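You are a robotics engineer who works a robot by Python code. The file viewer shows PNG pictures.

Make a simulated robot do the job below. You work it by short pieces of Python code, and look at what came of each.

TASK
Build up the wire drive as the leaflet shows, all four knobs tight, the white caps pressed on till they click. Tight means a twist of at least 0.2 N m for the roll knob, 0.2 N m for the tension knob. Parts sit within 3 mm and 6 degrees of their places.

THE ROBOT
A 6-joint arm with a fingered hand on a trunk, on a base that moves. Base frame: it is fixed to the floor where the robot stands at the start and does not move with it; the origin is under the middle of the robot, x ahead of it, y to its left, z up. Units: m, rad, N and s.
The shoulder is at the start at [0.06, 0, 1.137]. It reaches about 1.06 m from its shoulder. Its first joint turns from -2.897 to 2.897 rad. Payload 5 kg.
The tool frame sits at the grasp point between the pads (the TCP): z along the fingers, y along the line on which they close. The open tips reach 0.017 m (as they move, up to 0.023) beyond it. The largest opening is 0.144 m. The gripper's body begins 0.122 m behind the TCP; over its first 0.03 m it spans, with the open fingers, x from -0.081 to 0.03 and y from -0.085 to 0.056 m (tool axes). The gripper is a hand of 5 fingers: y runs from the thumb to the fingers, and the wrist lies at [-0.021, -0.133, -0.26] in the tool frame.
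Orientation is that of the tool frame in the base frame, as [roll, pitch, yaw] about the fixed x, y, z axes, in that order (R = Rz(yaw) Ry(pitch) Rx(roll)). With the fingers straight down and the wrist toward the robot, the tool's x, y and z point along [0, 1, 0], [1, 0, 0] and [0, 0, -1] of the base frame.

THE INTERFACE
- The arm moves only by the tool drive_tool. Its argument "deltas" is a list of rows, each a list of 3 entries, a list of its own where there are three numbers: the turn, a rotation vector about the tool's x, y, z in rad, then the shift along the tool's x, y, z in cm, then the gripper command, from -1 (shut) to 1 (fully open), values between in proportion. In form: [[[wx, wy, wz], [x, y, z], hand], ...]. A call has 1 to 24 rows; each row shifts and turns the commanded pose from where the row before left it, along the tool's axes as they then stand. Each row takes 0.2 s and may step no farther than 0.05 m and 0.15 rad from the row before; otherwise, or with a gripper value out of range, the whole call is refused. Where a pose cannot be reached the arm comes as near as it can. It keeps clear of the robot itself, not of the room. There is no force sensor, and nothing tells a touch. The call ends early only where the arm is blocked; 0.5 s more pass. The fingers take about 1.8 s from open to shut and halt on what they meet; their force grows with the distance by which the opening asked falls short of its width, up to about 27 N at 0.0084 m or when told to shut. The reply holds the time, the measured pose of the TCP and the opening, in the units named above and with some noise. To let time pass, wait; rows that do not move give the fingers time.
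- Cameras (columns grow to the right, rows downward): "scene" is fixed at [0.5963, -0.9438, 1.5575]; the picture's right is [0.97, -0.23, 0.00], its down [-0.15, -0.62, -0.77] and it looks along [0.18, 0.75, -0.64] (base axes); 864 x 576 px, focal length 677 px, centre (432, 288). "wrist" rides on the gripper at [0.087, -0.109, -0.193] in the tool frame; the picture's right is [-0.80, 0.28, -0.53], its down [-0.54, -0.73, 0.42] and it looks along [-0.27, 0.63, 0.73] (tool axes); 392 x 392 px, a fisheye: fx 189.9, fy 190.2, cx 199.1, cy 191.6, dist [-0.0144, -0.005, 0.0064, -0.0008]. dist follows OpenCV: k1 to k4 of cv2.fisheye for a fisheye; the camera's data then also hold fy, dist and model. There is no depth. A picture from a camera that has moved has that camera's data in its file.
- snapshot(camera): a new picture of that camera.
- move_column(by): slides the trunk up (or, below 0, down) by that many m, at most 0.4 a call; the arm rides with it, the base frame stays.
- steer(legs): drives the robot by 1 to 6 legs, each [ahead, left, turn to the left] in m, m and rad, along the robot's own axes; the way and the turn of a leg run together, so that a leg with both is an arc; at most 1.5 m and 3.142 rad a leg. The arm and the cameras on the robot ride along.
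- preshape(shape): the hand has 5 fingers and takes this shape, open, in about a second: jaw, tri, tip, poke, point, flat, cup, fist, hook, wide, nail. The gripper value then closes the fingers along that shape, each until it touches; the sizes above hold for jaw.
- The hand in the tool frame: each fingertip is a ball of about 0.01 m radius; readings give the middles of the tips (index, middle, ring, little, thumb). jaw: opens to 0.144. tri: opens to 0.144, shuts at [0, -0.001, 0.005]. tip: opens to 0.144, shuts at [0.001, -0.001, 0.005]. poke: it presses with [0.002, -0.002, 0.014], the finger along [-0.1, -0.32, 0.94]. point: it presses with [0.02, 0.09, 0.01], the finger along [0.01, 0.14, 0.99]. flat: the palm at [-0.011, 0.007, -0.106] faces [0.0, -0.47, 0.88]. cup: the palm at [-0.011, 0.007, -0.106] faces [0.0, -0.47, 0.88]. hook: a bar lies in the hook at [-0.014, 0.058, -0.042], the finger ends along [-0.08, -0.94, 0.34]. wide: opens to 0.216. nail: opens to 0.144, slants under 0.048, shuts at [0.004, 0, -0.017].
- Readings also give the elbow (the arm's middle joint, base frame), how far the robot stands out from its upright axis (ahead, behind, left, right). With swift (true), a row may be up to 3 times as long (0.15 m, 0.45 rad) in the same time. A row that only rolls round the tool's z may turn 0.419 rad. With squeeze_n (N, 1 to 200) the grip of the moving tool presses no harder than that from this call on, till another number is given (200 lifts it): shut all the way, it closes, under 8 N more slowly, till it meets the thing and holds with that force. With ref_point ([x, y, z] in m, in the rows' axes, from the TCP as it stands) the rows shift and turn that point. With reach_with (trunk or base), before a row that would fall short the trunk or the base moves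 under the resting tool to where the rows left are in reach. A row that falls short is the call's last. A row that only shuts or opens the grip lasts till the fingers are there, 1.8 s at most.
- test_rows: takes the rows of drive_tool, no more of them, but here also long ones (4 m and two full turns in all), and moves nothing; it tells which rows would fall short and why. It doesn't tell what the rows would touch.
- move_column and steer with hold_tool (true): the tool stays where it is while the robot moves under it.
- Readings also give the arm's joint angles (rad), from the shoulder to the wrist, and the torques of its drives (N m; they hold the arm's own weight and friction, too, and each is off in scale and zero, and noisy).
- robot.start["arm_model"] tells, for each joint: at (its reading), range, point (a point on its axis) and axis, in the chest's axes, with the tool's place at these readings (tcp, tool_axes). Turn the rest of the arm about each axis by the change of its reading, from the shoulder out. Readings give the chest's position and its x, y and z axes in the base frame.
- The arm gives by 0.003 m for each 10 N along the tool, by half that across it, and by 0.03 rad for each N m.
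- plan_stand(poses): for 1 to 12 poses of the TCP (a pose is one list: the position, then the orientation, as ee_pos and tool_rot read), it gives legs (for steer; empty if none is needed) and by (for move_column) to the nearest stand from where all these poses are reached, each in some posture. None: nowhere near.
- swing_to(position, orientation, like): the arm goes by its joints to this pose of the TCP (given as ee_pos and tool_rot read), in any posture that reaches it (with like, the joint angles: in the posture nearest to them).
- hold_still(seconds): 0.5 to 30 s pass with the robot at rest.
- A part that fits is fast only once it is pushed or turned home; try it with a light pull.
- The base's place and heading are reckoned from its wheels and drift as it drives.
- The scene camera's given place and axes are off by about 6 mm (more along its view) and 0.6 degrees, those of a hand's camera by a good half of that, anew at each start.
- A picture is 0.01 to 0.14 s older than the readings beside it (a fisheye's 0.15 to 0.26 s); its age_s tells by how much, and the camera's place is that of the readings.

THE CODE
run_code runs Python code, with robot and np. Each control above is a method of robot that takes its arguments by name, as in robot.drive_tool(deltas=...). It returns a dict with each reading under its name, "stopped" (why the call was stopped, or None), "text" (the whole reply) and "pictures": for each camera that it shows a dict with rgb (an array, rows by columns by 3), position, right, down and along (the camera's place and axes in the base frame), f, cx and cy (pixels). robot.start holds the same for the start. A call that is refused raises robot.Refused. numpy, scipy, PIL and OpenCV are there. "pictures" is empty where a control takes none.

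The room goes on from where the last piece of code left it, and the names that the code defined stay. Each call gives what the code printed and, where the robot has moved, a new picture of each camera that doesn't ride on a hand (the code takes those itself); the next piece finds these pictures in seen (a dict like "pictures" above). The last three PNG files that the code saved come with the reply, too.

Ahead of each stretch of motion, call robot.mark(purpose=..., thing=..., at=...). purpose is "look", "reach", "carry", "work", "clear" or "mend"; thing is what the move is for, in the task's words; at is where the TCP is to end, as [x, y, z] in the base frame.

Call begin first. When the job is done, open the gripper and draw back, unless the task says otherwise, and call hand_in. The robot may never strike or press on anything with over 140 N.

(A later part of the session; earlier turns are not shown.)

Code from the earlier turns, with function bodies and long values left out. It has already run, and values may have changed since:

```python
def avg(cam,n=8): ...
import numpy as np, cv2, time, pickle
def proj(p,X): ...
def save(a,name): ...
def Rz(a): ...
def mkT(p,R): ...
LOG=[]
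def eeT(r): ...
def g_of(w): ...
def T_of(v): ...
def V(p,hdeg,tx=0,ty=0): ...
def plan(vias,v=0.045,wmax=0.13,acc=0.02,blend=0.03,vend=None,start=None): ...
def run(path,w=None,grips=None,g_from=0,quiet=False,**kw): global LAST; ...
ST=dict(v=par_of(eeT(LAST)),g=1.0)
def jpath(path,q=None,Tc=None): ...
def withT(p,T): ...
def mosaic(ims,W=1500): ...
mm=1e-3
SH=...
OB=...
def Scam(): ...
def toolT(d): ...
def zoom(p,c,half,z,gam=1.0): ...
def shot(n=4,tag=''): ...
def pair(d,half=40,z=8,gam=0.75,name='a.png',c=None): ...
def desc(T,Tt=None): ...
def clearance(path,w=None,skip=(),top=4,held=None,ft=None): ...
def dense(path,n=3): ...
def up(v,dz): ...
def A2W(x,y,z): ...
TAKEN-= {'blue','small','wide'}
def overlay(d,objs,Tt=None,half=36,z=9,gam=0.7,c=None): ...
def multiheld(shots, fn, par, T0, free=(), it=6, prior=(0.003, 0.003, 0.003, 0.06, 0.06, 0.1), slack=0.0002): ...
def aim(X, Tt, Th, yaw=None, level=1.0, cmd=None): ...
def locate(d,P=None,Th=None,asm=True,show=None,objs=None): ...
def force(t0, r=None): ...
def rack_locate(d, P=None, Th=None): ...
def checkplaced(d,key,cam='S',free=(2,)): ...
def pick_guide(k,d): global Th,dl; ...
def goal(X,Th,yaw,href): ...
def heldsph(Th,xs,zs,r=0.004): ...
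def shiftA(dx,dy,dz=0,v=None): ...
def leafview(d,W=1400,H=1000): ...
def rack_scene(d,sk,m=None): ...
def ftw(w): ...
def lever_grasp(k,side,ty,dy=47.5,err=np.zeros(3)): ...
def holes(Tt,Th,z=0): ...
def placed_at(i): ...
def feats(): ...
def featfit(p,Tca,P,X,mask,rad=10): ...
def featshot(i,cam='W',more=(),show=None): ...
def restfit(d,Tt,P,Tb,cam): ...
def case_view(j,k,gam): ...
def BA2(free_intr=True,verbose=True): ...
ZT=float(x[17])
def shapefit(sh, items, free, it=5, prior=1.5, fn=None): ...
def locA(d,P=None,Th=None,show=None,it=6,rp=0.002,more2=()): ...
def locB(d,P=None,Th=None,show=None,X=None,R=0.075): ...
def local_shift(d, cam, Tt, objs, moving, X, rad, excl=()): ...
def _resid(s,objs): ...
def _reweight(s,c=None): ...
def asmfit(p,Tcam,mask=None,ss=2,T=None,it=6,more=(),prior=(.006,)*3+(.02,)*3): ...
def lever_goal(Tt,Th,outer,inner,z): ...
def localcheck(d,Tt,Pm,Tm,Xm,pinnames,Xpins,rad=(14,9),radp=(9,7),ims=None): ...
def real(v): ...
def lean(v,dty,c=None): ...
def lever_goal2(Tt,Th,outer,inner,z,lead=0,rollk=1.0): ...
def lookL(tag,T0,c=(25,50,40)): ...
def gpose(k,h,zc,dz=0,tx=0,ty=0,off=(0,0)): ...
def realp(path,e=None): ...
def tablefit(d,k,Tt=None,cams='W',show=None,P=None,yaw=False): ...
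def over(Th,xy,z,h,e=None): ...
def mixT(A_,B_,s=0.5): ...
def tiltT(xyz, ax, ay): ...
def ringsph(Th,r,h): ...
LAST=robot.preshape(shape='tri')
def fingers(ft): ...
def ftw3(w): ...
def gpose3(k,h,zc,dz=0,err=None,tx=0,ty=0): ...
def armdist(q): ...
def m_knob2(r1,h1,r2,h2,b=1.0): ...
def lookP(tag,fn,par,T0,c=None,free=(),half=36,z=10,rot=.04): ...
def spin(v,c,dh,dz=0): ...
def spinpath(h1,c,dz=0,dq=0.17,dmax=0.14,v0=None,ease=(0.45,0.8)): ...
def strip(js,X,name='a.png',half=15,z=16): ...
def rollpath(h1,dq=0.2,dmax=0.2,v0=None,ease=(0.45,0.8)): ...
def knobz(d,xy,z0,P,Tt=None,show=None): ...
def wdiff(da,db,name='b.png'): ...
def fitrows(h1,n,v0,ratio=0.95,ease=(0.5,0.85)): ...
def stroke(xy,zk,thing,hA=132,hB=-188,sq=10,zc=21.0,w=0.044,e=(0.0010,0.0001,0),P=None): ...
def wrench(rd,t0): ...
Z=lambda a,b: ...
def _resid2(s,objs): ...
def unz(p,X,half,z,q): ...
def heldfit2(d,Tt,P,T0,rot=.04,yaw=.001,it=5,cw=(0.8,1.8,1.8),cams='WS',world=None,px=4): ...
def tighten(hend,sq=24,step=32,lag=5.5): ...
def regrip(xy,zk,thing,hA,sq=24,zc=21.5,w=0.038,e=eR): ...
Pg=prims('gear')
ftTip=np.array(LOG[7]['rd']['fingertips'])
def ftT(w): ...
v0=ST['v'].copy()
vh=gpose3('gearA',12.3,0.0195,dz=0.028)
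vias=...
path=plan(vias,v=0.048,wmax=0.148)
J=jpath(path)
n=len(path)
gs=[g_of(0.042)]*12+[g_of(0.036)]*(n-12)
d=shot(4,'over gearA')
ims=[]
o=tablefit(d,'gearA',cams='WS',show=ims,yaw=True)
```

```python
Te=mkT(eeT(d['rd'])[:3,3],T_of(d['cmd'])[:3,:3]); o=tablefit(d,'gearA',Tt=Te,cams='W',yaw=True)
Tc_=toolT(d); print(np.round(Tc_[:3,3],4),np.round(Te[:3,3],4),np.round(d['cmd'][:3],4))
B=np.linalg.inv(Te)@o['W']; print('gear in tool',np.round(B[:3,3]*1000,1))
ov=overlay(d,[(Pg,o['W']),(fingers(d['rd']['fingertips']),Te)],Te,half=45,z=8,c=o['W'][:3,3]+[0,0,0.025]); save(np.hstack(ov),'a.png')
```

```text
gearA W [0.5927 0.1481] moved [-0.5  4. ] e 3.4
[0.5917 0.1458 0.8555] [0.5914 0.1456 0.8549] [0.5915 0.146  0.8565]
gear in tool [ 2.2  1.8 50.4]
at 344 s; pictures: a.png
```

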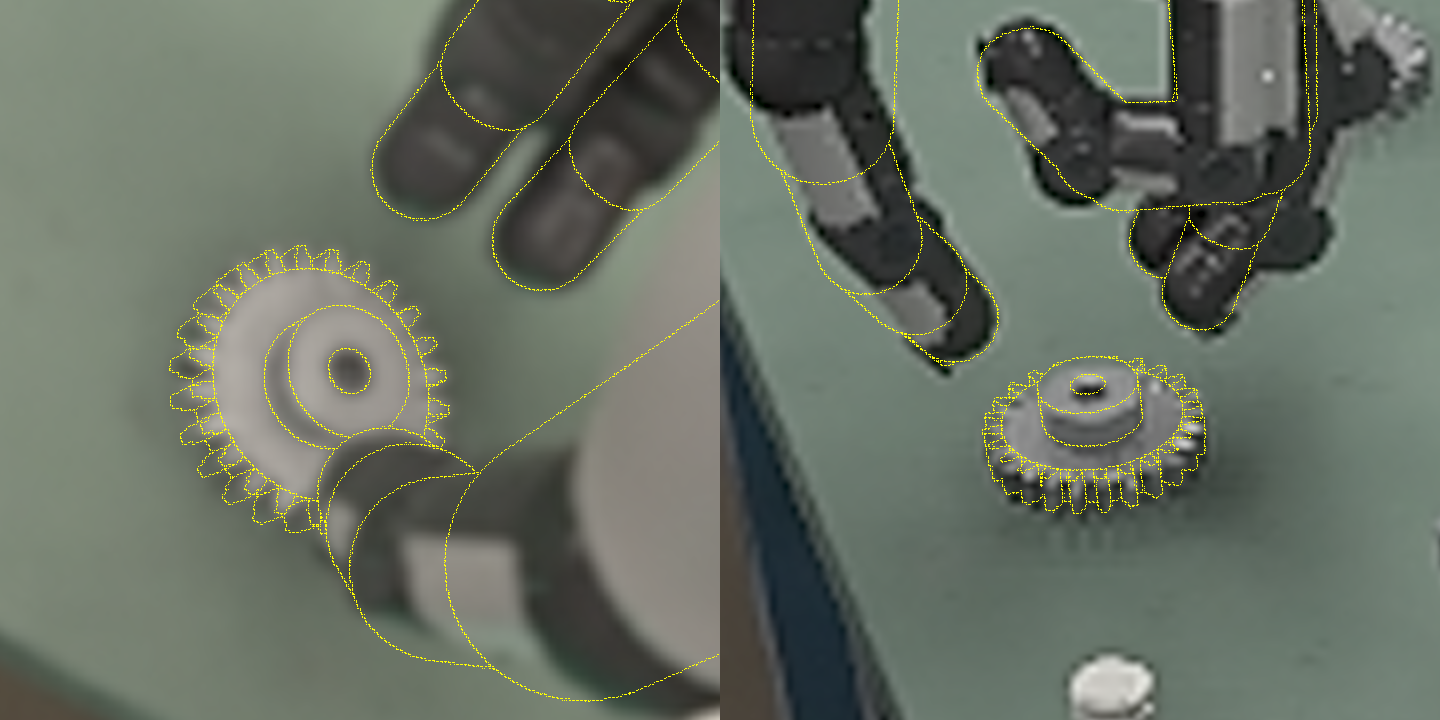

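```python
v0=ST['v'].copy(); R=T_of(v0)[:3,:3]; vg=v0.copy(); vg[:3]+=R@np.array([2.2,1.3,26.7])*mm
robot.mark(purpose='reach',thing='grey gear',at=vg[:3].tolist())
t0=np.array(LAST['joint torques'])
run([v0+(vg-v0)*s for s in (0.5,0.85,1)],w=0.032,squeeze_n=12)
print(force(t0))
run([vg],w=0,squeeze_n=12); print(np.round(np.array(LAST['fingertips'])[[0,1,4]]*1000,1),force(t0))
d=shot(4,'gearA gripped'); pair(d,half=40,z=9);
```

```text
t=345.7 pos=[0.5915 0.1491 0.8303] h=12.7 tilt=(0.15,-0.11) err_mm=[-0.8  0.7  0.5] err_h=0.37 w=0.0301 idx=[0.0125 0.0261 0.0062] th=[-0.0009 -0.0266  0.0052] stop=None
[ 1.8  2.  -2.6]
t=347.2 pos=[0.5928 0.1481 0.8297] h=12.7 tilt=(0.09,-0.11) err_mm=[ 0.5 -0.3 -0.1] err_h=0.37 w=0.0095 idx=[0.0119 0.0122 0.0069] th=[ 0.0004 -0.0182  0.0029] stop=None
[[ 11.9  12.2   6.9]
 [-11.3  15.5   5.2]
 [  0.4 -18.2   2.9]] [ 2.4  2.2 -0.8]
at 347 s; pictures: scene, a.png
```

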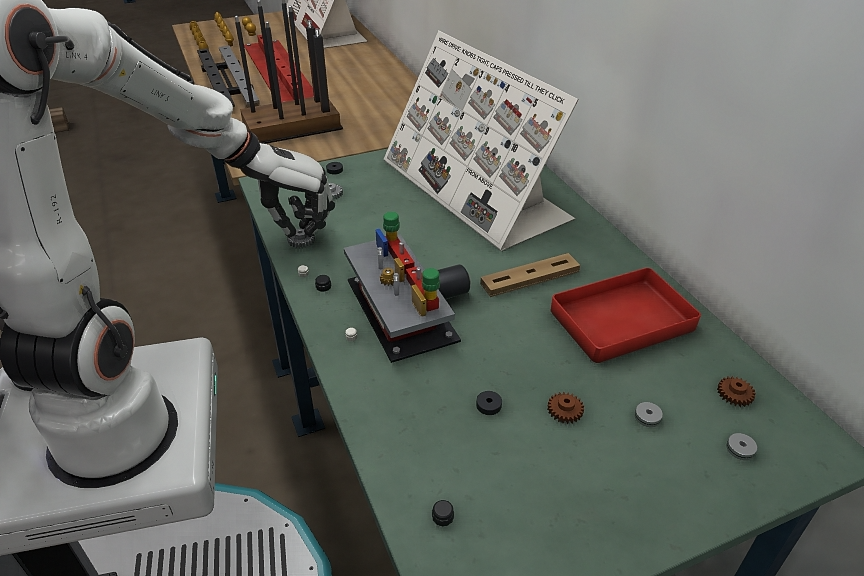

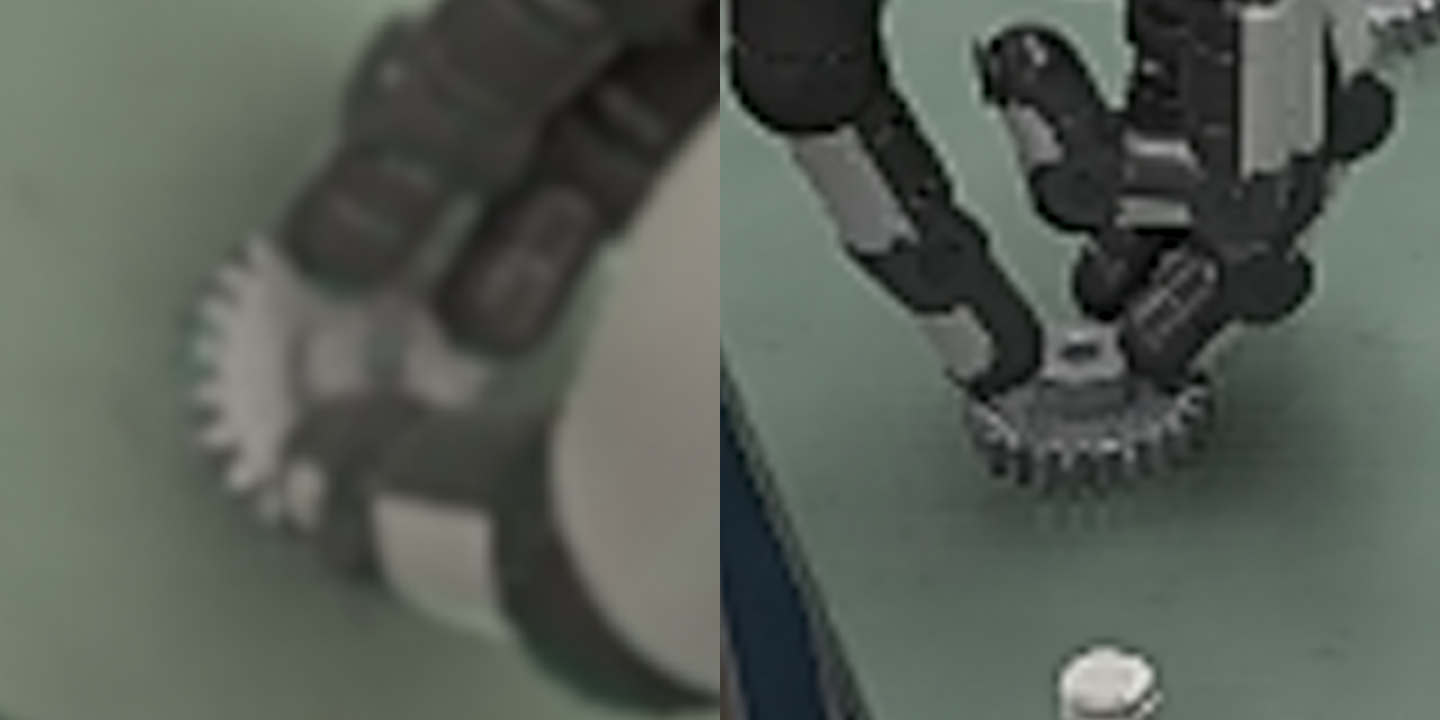

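```python
Te=mkT(eeT(d['rd'])[:3,3],T_of(d['cmd'])[:3,:3])
T0=np.linalg.inv(Te)@mkT([Te[0,3],Te[1,3],ZT],Rz(0))
Th,dz_,e,vs=heldfit2(d,Te,Pg,T0,yaw=.05,world=[]); print(desc(Th),dz_,e)
ov=overlay(d,[(Pg,Te@Th),(fingers(d['rd']['fingertips']),Te)],Te,half=30,z=12); save(np.hstack(ov),'a.png')
save(mosaic([v.show(4) for v in vs]),'b.png')
```

```text
tool xyz [-1.22 -0.06 27.32] tilt(axis in tool x,y) [ 0.2 -0.1] yaw -11.8 -0.3259117125426099 3.2105820178985596
at 347 s; pictures: a.png, b.png
```

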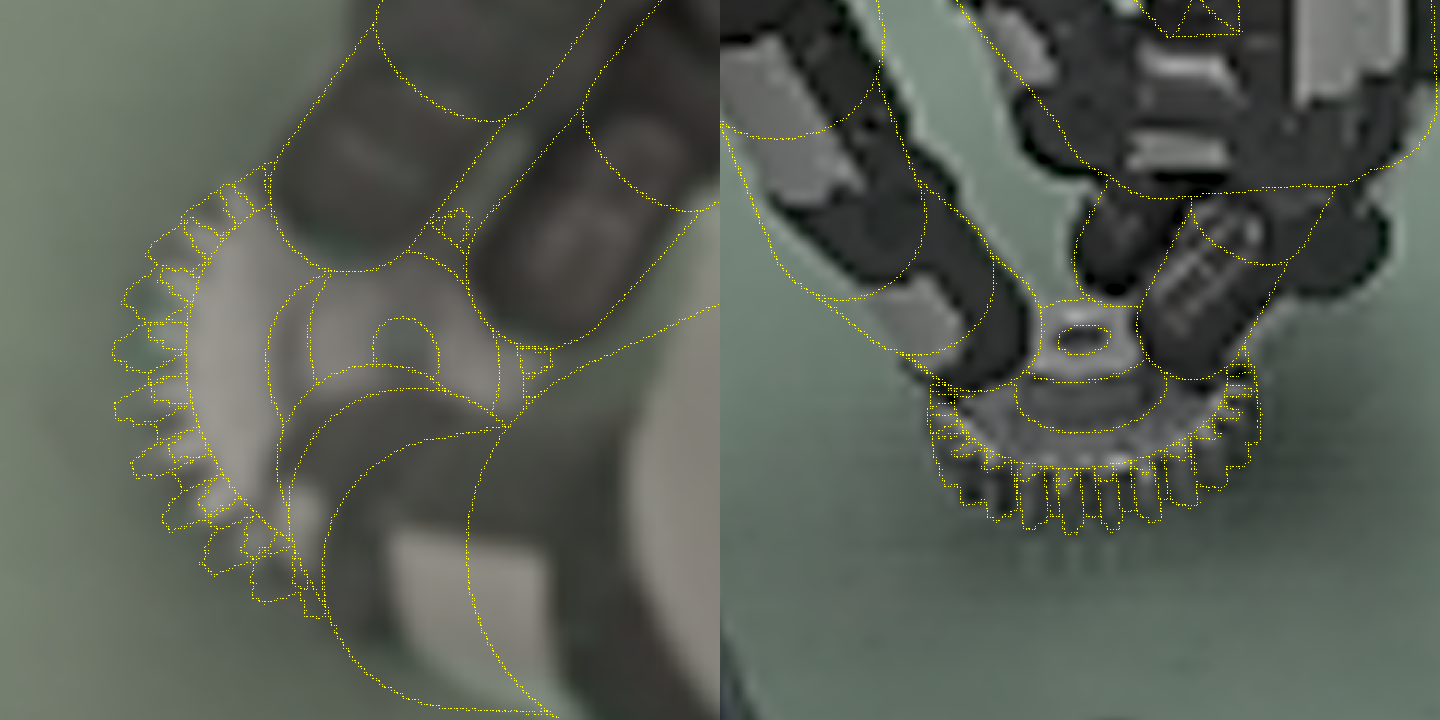

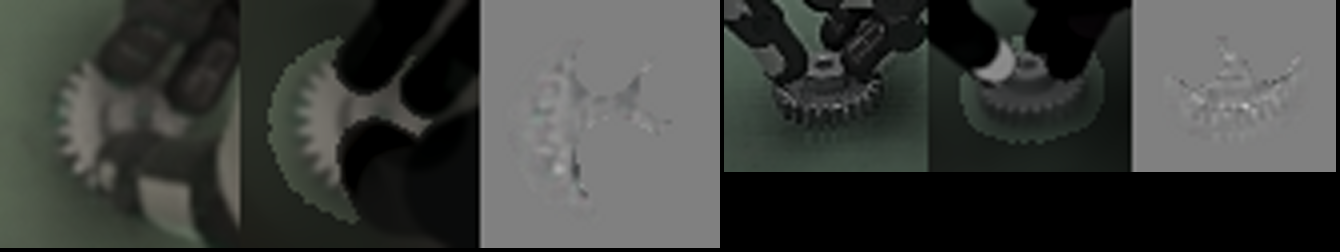

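```python
vg=up(ST['v'],-0.0028); vg[:3]+=T_of(vg)[:3,:3]@np.array([-0.7,0,0])*mm
robot.mark(purpose='reach',thing='grey gear',at=vg[:3].tolist())
run([ST['v'].copy(),vg],w=0.019,squeeze_n=12); print(force(t0))
run([vg],w=0,squeeze_n=12); print(np.round(np.array(LAST['fingertips'])[[0,1,4]]*1000,1),force(t0))
d=shot(4,'gearA gripped 2'); pair(d,half=40,z=9);
```

```text
t=348.7 pos=[0.593  0.148  0.8277] h=12.7 tilt=(0.15,-0.23) err_mm=[0.5 0.3 0.7] err_h=0.37 w=0.0213 idx=[0.0118 0.0202 0.0059] th=[ 0.     -0.0217  0.0036] stop=None
[ 1.4  1.3 -2.3]
t=349.6 pos=[0.5932 0.1482 0.828 ] h=12.7 tilt=(0.09,-0.11) err_mm=[0.7 0.5 1. ] err_h=0.37 w=0.0137 idx=[0.0129 0.0131 0.006 ] th=[ 0.0002 -0.0224  0.0043] stop=None
[[ 12.9  13.1   6. ]
 [-12.9  16.1   6.1]
 [  0.2 -22.4   4.3]] [ 2.1  2.4 -1.4]
at 350 s; pictures: scene, a.png
```

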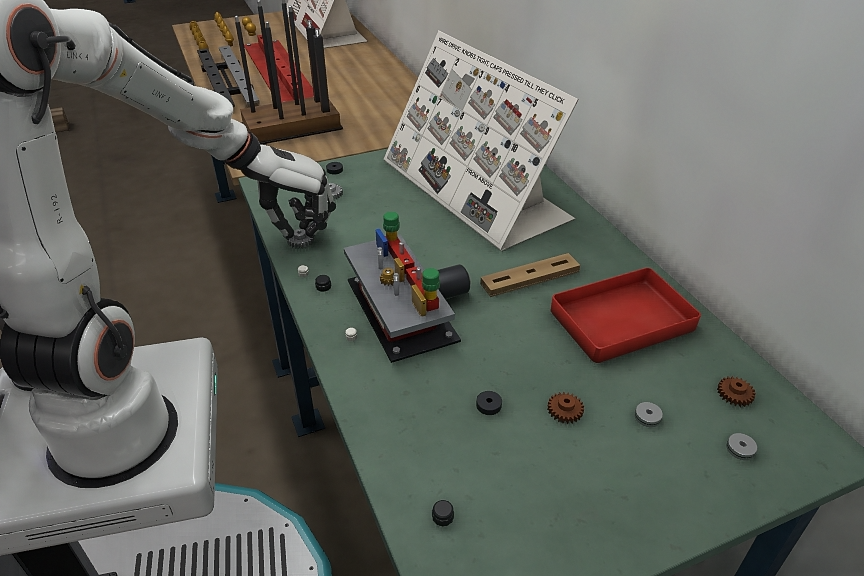

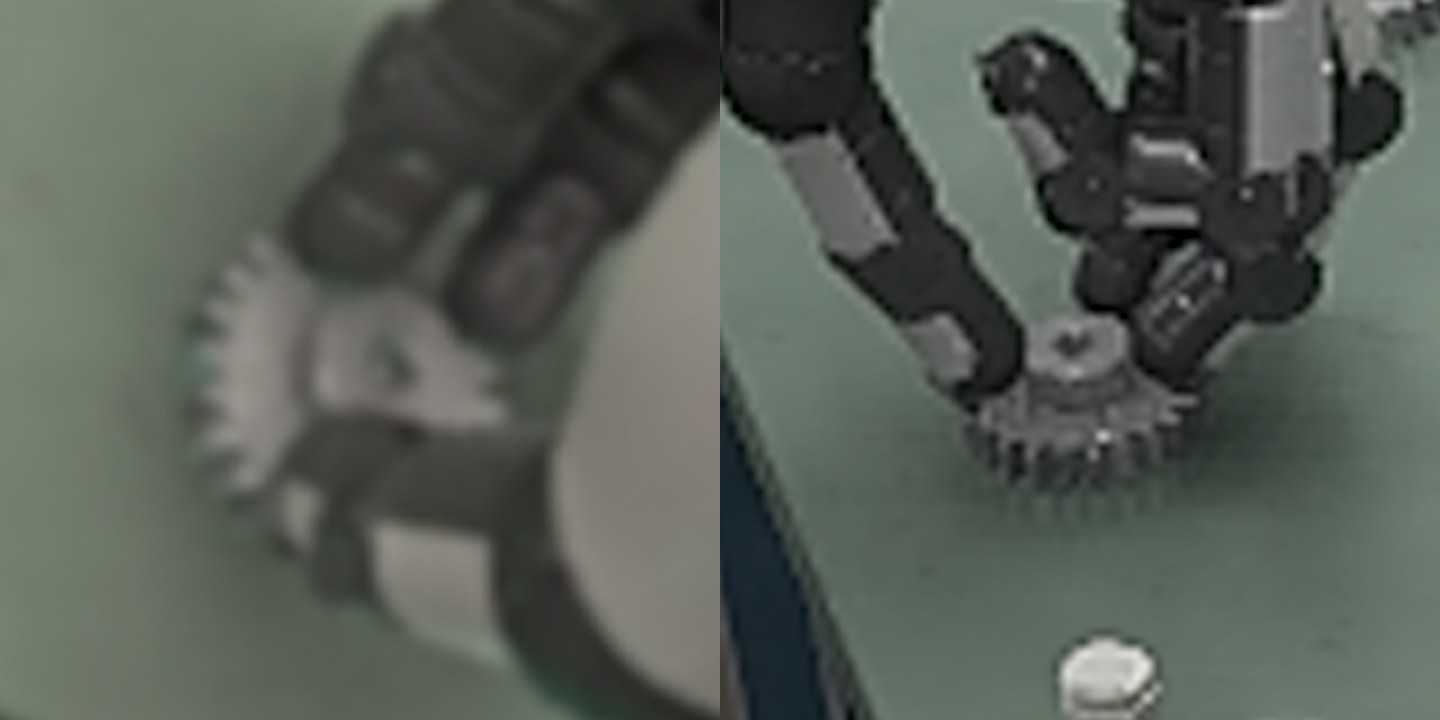

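```python
Te=mkT(eeT(d['rd'])[:3,3],T_of(d['cmd'])[:3,:3])
best=[]
for ay in (-8,0):
    T0=tiltT((-0.5,-1,23.5),0,ay)@mkT([0,0,0],Rz(np.radians(-12)))
    Th,dz_,e,vs=heldfit2(d,Te,Pg,T0,rot=.12,yaw=.1,world=[]); print(desc(Th),dz_,e); best.append((e,Th,vs))
e,Th,vs=min(best,key=lambda a:a[0])
ov=overlay(d,[(Pg,Te@Th),(fingers(d['rd']['fingertips']),Te)],Te,half=30,z=12); save(np.hstack(ov),'a.png')
save(mosaic([v.show(4) for v in vs]),'b.png')
```

```text
tool xyz [-0.5  -1.63 25.02] tilt(axis in tool x,y) [-0.4 -1. ] yaw -12.3 0.9750364401775519 3.230898141860962
tool xyz [-0.16 -1.69 24.84] tilt(axis in tool x,y) [-0.7 -1.4] yaw -11.7 1.2355556261995744 3.2130532264709473
at 350 s; pictures: a.png, b.png
```

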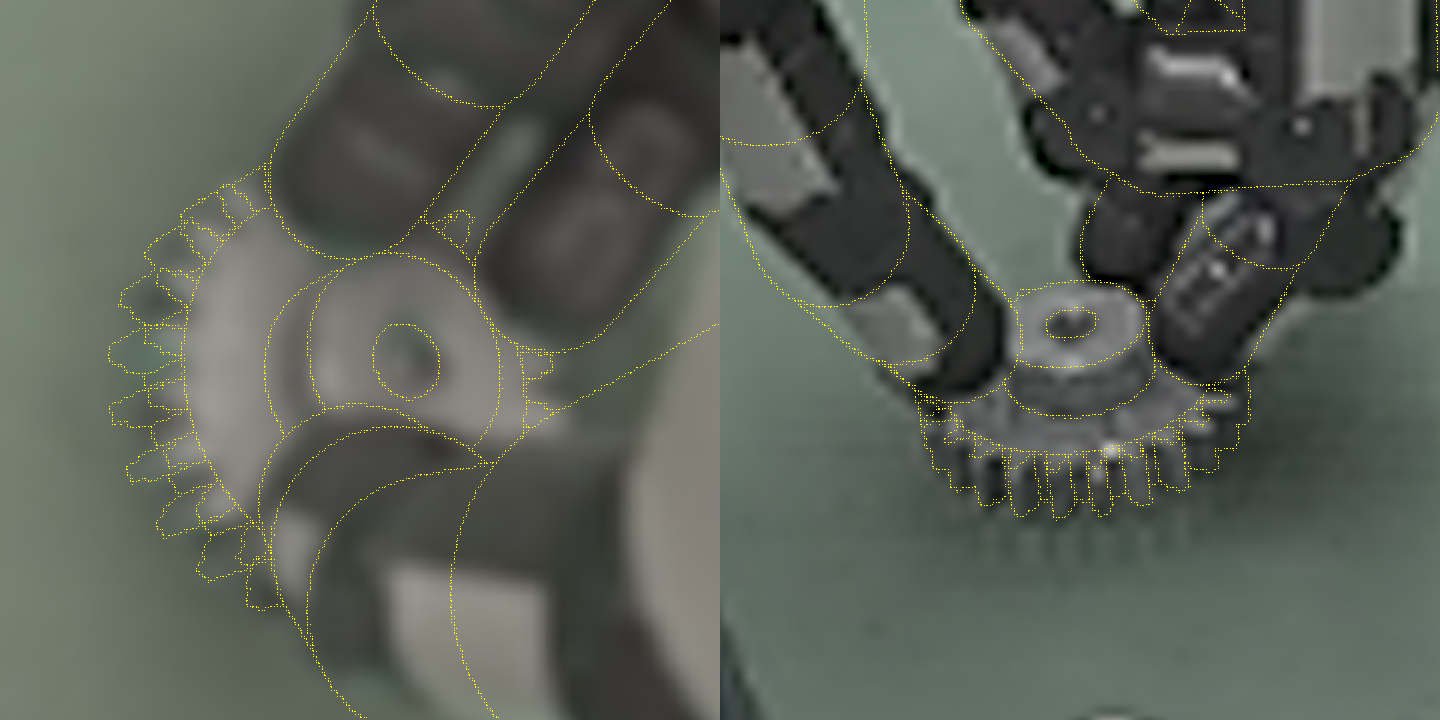

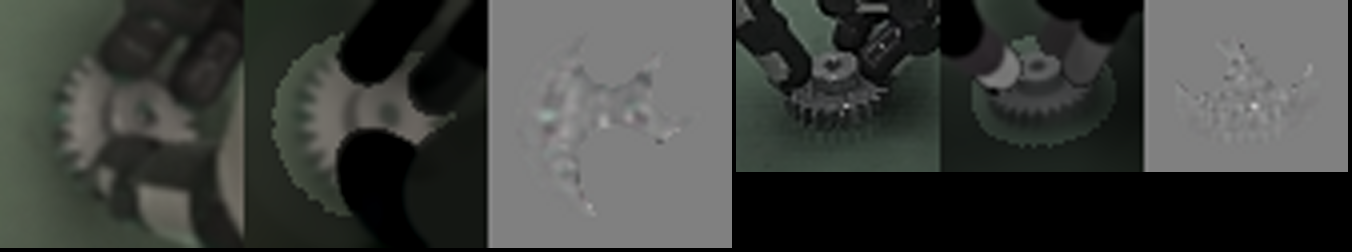

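```python
Th=tiltT((-0.3,-1.6,24.0),-0.3,-0.8)@mkT([0,0,0],Rz(np.radians(-12.0)))
TAKEN.add('gearA'); SL=(-12.63,36.31); SR=(-12.63,-36.31)
v0=ST['v'].copy()
ve=V(A2W(SL[0],SL[1],46+24.0),10.3); ve[:3]+=A2W(SL[0],SL[1],46)-(T_of(ve)@Th)[:3,3]-np.array([0.0006,0,0])
vias=[up(v0,0.03),V([0.625,0.06,0.935],11.5),V(A2W(-38,52,82),10.5),ve]
path=plan(vias,v=0.04)
print(len(path),jpath(path)[:,7].min()); print(clearance(realp(dense(path))[3:],ft=np.array(LAST['fingertips']),held=ringsph(Th,25.7,9.5),top=5))
```

```text
10 1.0
[('table', 11.8, 'held', 0), ('_tsL', 12.2, 'held', 23), ('_levLlpin', 12.4, 'held', 27), ('smallg', 14.7, 'held', 27), ('blueg', 16.0, 'held', 27)]
at 350 s; pictures: none, as the robot has not moved
```

```python
robot.mark(purpose='carry',thing='grey gear',at=ve[:3].tolist())
run(path,w=0,squeeze_n=12); print(np.round(np.array(LAST['fingertips'])[[0,1,4]]*1000,1))
d,Tt,Th1=lookP('gearA over shaft',*SH['gear'],Th,half=36,z=10)
```

```text
t=352.2 pos=[ 0.7155 -0.0635  0.9437] h=10.6 tilt=(-0.15,0.23) err_mm=[ 1.1 -0.7  1. ] err_h=0.25 w=0.0000 idx=[0.012  0.0044 0.0051] th=[-0.0002 -0.0066  0.0025] stop=None
[[ 12.    4.4   5.1]
 [-11.8   5.    4.8]
 [ -0.2  -6.6   2.5]]
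vs cmd (mm,mrad): vis [ 1.3 -1.6  0.4  3.5 -1.4  0. ] ee [ 1.1 -0.7  1.   4.4 -2.6  4. ] cam [ 0.  -0.1  2.2  6.4 -4.   1.9]
inner shift [-0.12 -0.24] tool moves by [-0.13 -0.24 -0.  ] n 1731
tool xyz [-1.97 -0.96 22.31] tilt(axis in tool x,y) [ 9.9 -9.3] yaw -11.3 e 4.87
asm xyz [-11.71  32.7   48.04] tilt [-9.46  9.85] yaw -10.89
at 352 s; pictures: scene, b.png
```

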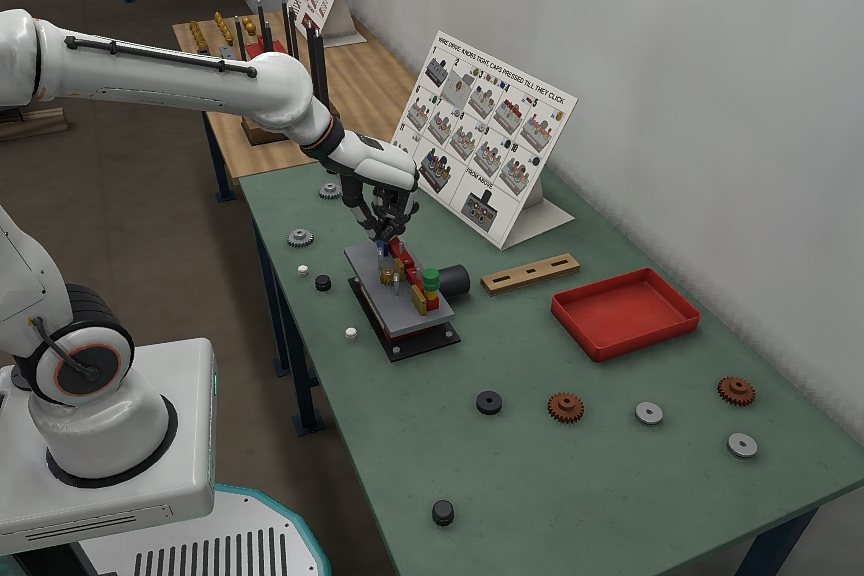

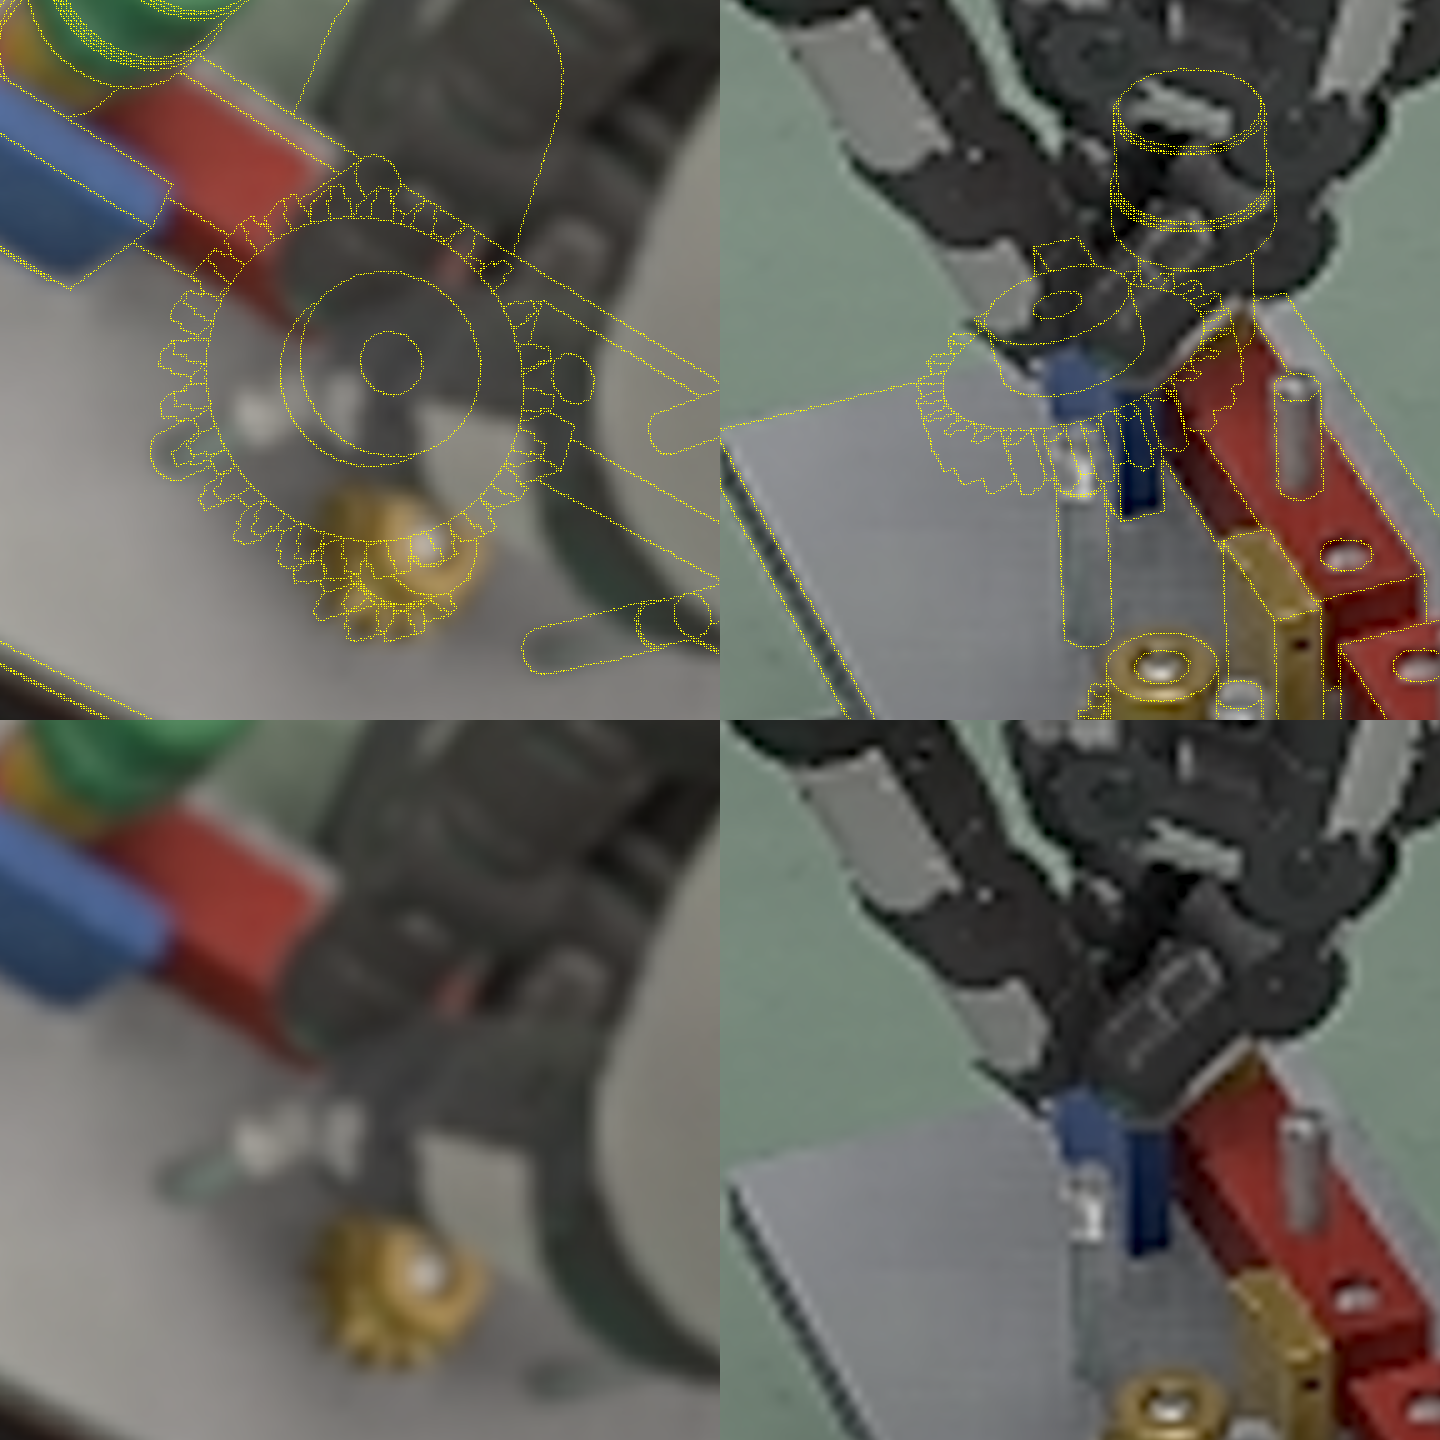

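```python
TAKEN.discard('gearA'); dS=d
ims=[]; o=tablefit(d,'gearA',cams='S',show=ims,yaw=True); T=o['S']; print('yaw',np.degrees(np.arctan2(T[1,0],T[0,0])))
save(mosaic(ims),'a.png')
print(clearance([ST['v']],ft=ftw3(0.144),top=3),clearance([ST['v']],ft=ftT(0.144),top=3),clearance([ST['v']],ft=ftT(0.07),top=3))
print(robot.start.keys())
```

```text
gearA S [0.5913 0.1437] moved [-1.8 -0.5] e 3.5
yaw 0.776277048106464
[('gknobLk2', 33.5, 'F_i0', 0), ('gknobLk3', 33.9, 'F_i0', 0), ('gknobLk1', 36.7, 'F_i0', 0)] [('_levLlpin', 38.6, 'F_i0', 0), ('gknobLk2', 40.0, 'F_i0', 0), ('gknobLk3', 40.4, 'F_i0', 0)] [('_levLlpin', 18.7, 'F_i0', 0), ('gknobLk2', 25.1, 'F_i0', 0), ('gknobLk3', 25.8, 'F_i0', 0)]
dict_keys(['stopped', 'text', 'time_s', 'ee_pos', 'tool_rot', 'width', 'shape', 'fingertips', 'joint angles', 'joint torques', 'elbow', 'trunk travel left (down, up)', 'robot x, y, heading', 'stands out', 'chest position', 'chest axes', 'pictures', 'arm_model'])
at 352 s; pictures: a.png
```

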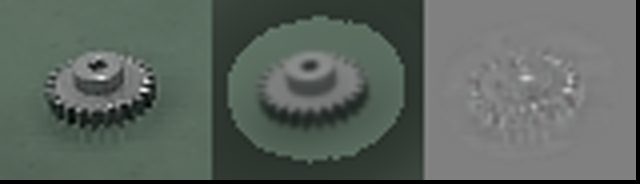

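```python
OB['gearA'][1]=0.5927-0.0018; OB['gearA'][2]=0.1481-0.0005; OB['gearA'][3]=np.radians(0.3)
vh=V([OB['gearA'][1]-0.0005,OB['gearA'][2],ZT+0.046],35.5)
robot.mark(purpose='mend',thing='grey gear',at=vh[:3].tolist())
LAST=robot.preshape(shape='nail'); ST['g']=1.0; print(np.round(np.array(LAST['fingertips'])*1000,1),LAST['width'])
v0=ST['v'].copy()
path=plan([V(A2W(-45,55,80),16),V([0.615,0.085,0.925],30),vh],v=0.04)
print(len(path),clearance(realp(dense(path)),ft=ftT(0.06),top=3))
run(path,w=0.034,squeeze_n=5)
print(np.round(np.array(LAST['fingertips'])*1000,1),LAST['width'])
d=shot(4,'over gearA nail'); pair(d,half=45,z=8);
```

```text
[[  1.6  79.2   5.7]
 [-13.   -7.1 -62.7]
 [-35.1 -10.2 -80.9]
 [-52.1 -11.  -89.5]
 [  0.4 -74.9   5. ]] 0.1366
9 [('gknobLk2', 14.5, 'F_i0', 5), ('gknobLk3', 14.8, 'F_i0', 5), ('_levLlpin', 18.2, 'F_in', 0)]
t=355.6 pos=[0.589  0.149  0.8517] h=35.8 tilt=(-0.09,-0.11) err_mm=[-1.4  1.4  1.2] err_h=0.32 w=0.0370 idx=[ 0.0031  0.0266 -0.0159] th=[ 0.0023 -0.0318 -0.0181] stop=None
[[  3.1  26.6 -15.9]
 [-11.   -5.2 -66.9]
 [-35.2 -10.5 -80. ]
 [-52.3 -11.8 -87.5]
 [  2.3 -31.8 -18.1]] 0.037
at 356 s; pictures: scene, a.png
```

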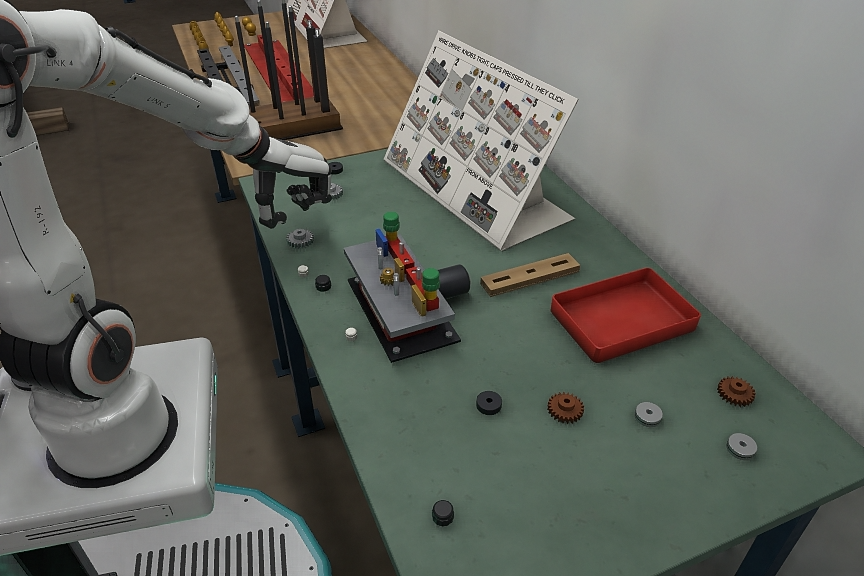

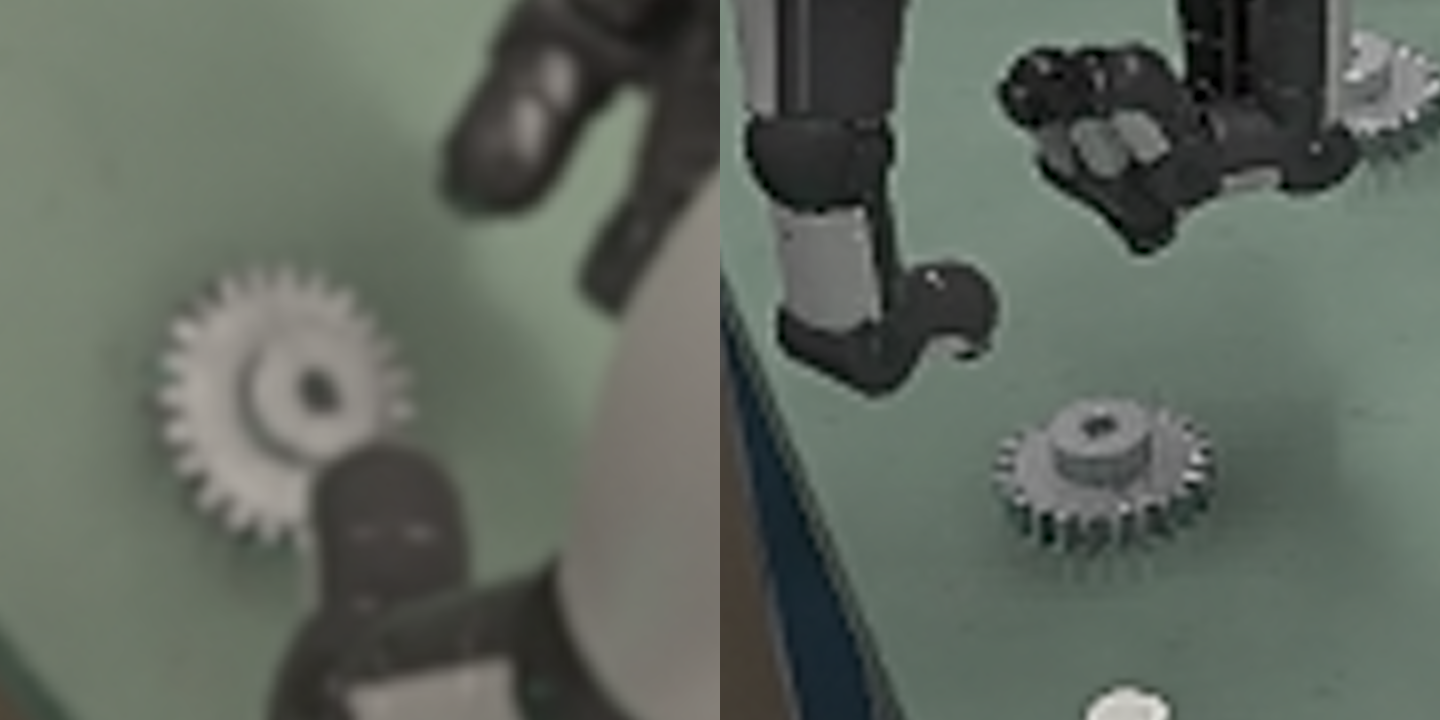

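```python
Te=mkT(eeT(d['rd'])[:3,3],T_of(d['cmd'])[:3,:3]); dN=d
d8=dict(d); d8['S'],_=avg('scene',12)
ims=[]
for cam,Tc,half,z in (('S',Scam(),42,17),):
    uv=proj(withT(d8[cam],Tc),(Te@np.array([0,0,-0.02,1]))[:3]); o,m=zoom(d8[cam],uv,half,z,0.5)
    # grid in tool plane x=0.0025
    for y in range(-70,71,10):
        pts=np.array([m(proj(withT(d8[cam],Tc),(Te@np.array([0.0025,y*mm,zz*mm,1]))[:3])) for zz in (-60,0)]); cv2.line(o,tuple(pts[0].astype(int)),tuple(pts[1].astype(int)),(255,255,0),1); cv2.putText(o,str(y),tuple(pts[1].astype(int)+[-10,18]),0,0.6,(255,255,0),1)
    for zz in range(-60,1,10):
        pts=np.array([m(proj(withT(d8[cam],Tc),(Te@np.array([0.0025,y*mm,zz*mm,1]))[:3])) for y in (-70,70)]); cv2.line(o,tuple(pts[0].astype(int)),tuple(pts[1].astype(int)),(255,255,0),1); cv2.putText(o,str(zz),tuple(pts[0].astype(int)+[-40,0]),0,0.6,(255,255,0),1)
    for j in (0,4): cv2.circle(o,tuple(m(proj(withT(d8[cam],Tc),(Te@np.r_[d['rd']['fingertips'][j],1])[:3])).astype(int)),5,(255,0,0),-1)
    ims.append(o)
save(ims[0][150:1150],'a.png')
```

```text
at 356 s; pictures: a.png
```

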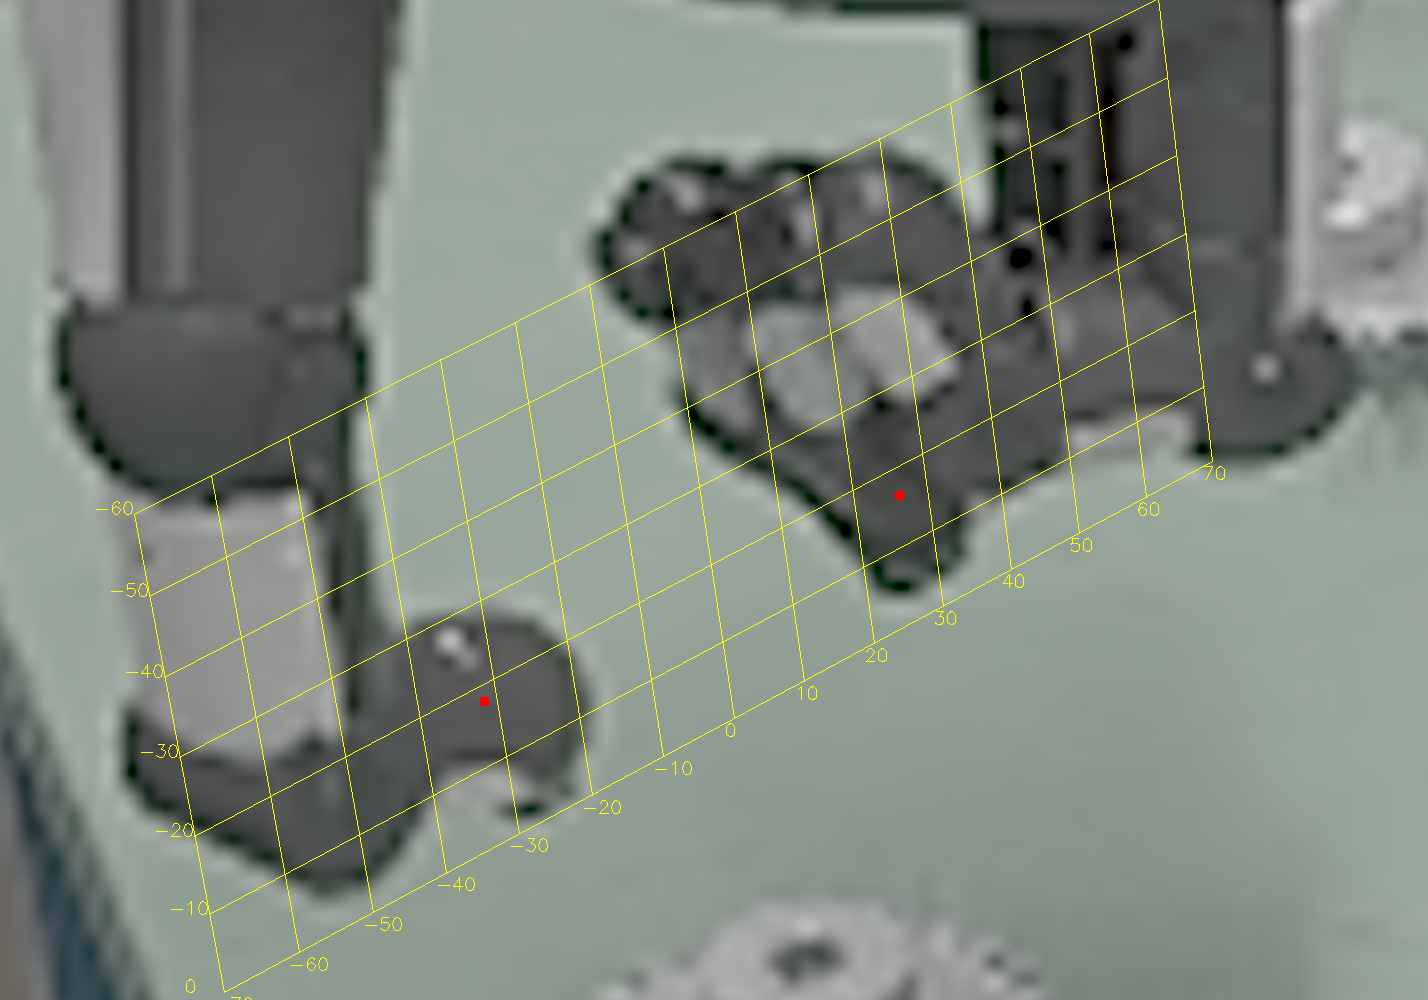

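```python
fingers_old=fingers
def fingersN(ft):
    ft=np.array(ft)*1000; i=ft[0].copy(); t=ft[4].copy(); K=lambda n,a,b,r:('k',n,np.array(a,float)*mm,np.array(b,float)*mm,r*mm)
    F=[K('F_t0',t+[0,0.5,-0.3],t+[0,-11,-2],10.2),K('F_t1',t+[0,-12,-2],t+[0,-25,-4],10.8),K('F_t1',t+[-4,-25,-4],t+[4,-25,-4],12),K('F_t2',t+[0,-25,-4],[3,t[1]-21,-58],12.2),K('F_t3',[3,t[1]-21,-60],[3,-44,-105],15.5),
       K('F_tn',t+[0,6,8],t+[0,-10,6],2.5),K('F_in',i+[0,-5.5,6.5],i+[0,9,4],2.0),
       K('F_i0',i+[0,0,-0.3],i+[0.5,21,-5],8.5),K('F_i1',i+[0.5,21,-5],i+[4,47,-13],9.5),K('F_i2',i+[4,47,-13],[12,58,-100],10.5)]
    return F+[q for q in fingers_old(ftTip) if q[1]=='F_c']
def fingers(ft):
    return fingersN(ft) if np.array(ft)[0][2]<-0.005 else fingers_old(ft)
o=tablefit(d,'gearA',Tt=Te,cams='W',yaw=True); B=np.linalg.inv(Te)@o['W']; print('gear in tool',np.round(B[:3,3]*1000,1),np.degrees(np.arctan2(o['W'][1,0],o['W'][0,0])))
ov=overlay(d,[(Pg,o['W']),(fingers(d['rd']['fingertips']),Te)],Te,half=60,z=6,c=o['W'][:3,3]+[0,0,0.05]); save(np.hstack(ov),'a.png')
```

```text
gearA W [0.5889 0.1485] moved [-2.   0.9] e 3.4
gear in tool [-0.4 -0.3 47.2] 0.9266763808539408
at 356 s; pictures: a.png
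```

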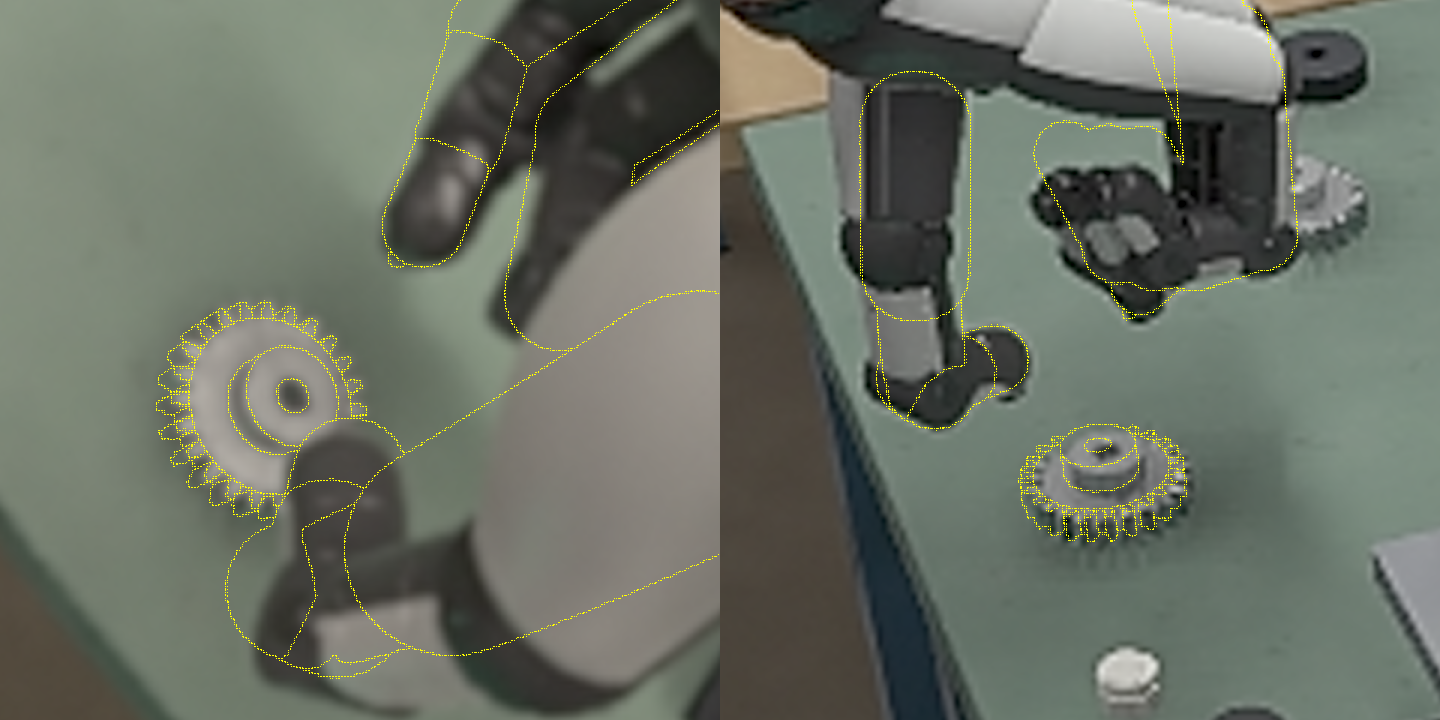

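```python
def fingersN(ft):
    ft=np.array(ft)*1000; i=ft[0].copy(); t=ft[4].copy(); K=lambda n,a,b,r:('k',n,np.array(a,float)*mm,np.array(b,float)*mm,r*mm)
    F=[K('F_t0',t+[0,0,-0.3],t+[0,-11,-2],10.0),K('F_t1',t+[0,-12,-2],t+[0,-25,-4],10.8),K('F_t1',t+[-3,-25,-4],t+[3,-25,-4],12),K('F_t2',t+[0,-25,-4],[1,t[1]-27,-58],12.5),K('F_t3',[1,t[1]-27,-60],[-2,-58,-105],15),
       K('F_tn',t+[0,6,8],t+[0,-10,6],2.5),K('F_in',i+[0,-4.5,6.5],i+[0,9,4],2.0),
       K('F_i0',i+[0,0,-0.3],i+[0.5,21,-5],8.5),K('F_i1',i+[0.5,21,-5],i+[4,47,-13],9.5),K('F_i2',i+[4,47,-13],[12,58,-100],10.5)]
    C=[q for q in fingers_old(ftTip) if q[1]=='F_c']
    return F+[(q[0],q[1],np.array(q[2])+[0,0,0.003*(q[2][2]>-0.1)],np.array(q[3])+[0,0,(0.012 if q[3][1]<0 else 0.004)*(q[3][2]>-0.105)],q[4]) for q in C]
v0=ST['v'].copy(); R=T_of(v0)[:3,:3]; vg=v0.copy(); vg[:3]+=R@np.array([-3.3,1.0,42.0])*mm
robot.mark(purpose='reach',thing='grey gear',at=vg[:3].tolist())
t0=np.array(LAST['joint torques'])
run([v0+(vg-v0)*s for s in (0.35,0.72,0.93,1)],w=0.032,squeeze_n=5)
print(force(t0),np.round(np.array(LAST['fingertips'])[[0,4]]*1000,1))
d=shot(4,'around gearA nail'); Te=mkT(eeT(d['rd'])[:3,3],T_of(d['cmd'])[:3,:3])
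OB['gearA'][1:3]=o['W'][:2,3]
o=tablefit(d,'gearA',Tt=Te,cams='W',yaw=True); B=np.linalg.inv(Te)@o['W']; print('gear in tool',np.round(B[:3,3]*1000,1),np.degrees(np.arctan2(o['W'][1,0],o['W'][0,0])))
ov=overlay(d,[(Pg,o['W']),(fingers(d['rd']['fingertips']),Te)],Te,half=36,z=10,c=o['W'][:3,3]+[0,0,0.015]); a,b,_,_=pair(d,half=36,z=10,c=o['W'][:3,3]+[0,0,0.015],name=None); save(np.vstack([np.hstack(ov),np.hstack([a,b])]),'a.png')
```

```text
t=356.9 pos=[0.594  0.1452 0.8091] h=35.8 tilt=(-0.09,0.00) err_mm=[ 0.9 -0.3  0.6] err_h=0.32 w=0.0323 idx=[ 0.0034  0.0267 -0.0154] th=[ 0.003  -0.0279 -0.0179] stop=None
[ 3.8  4.5 -4.7] [[  3.4  26.7 -15.4]
 [  3.  -27.9 -17.9]]
gearA W [0.5909 0.1466] moved [ 1.9 -2. ] e 3.6
gear in tool [ 2.9 -1.8  4.6] 0.4363394774029925
at 357 s; pictures: scene, a.png
```

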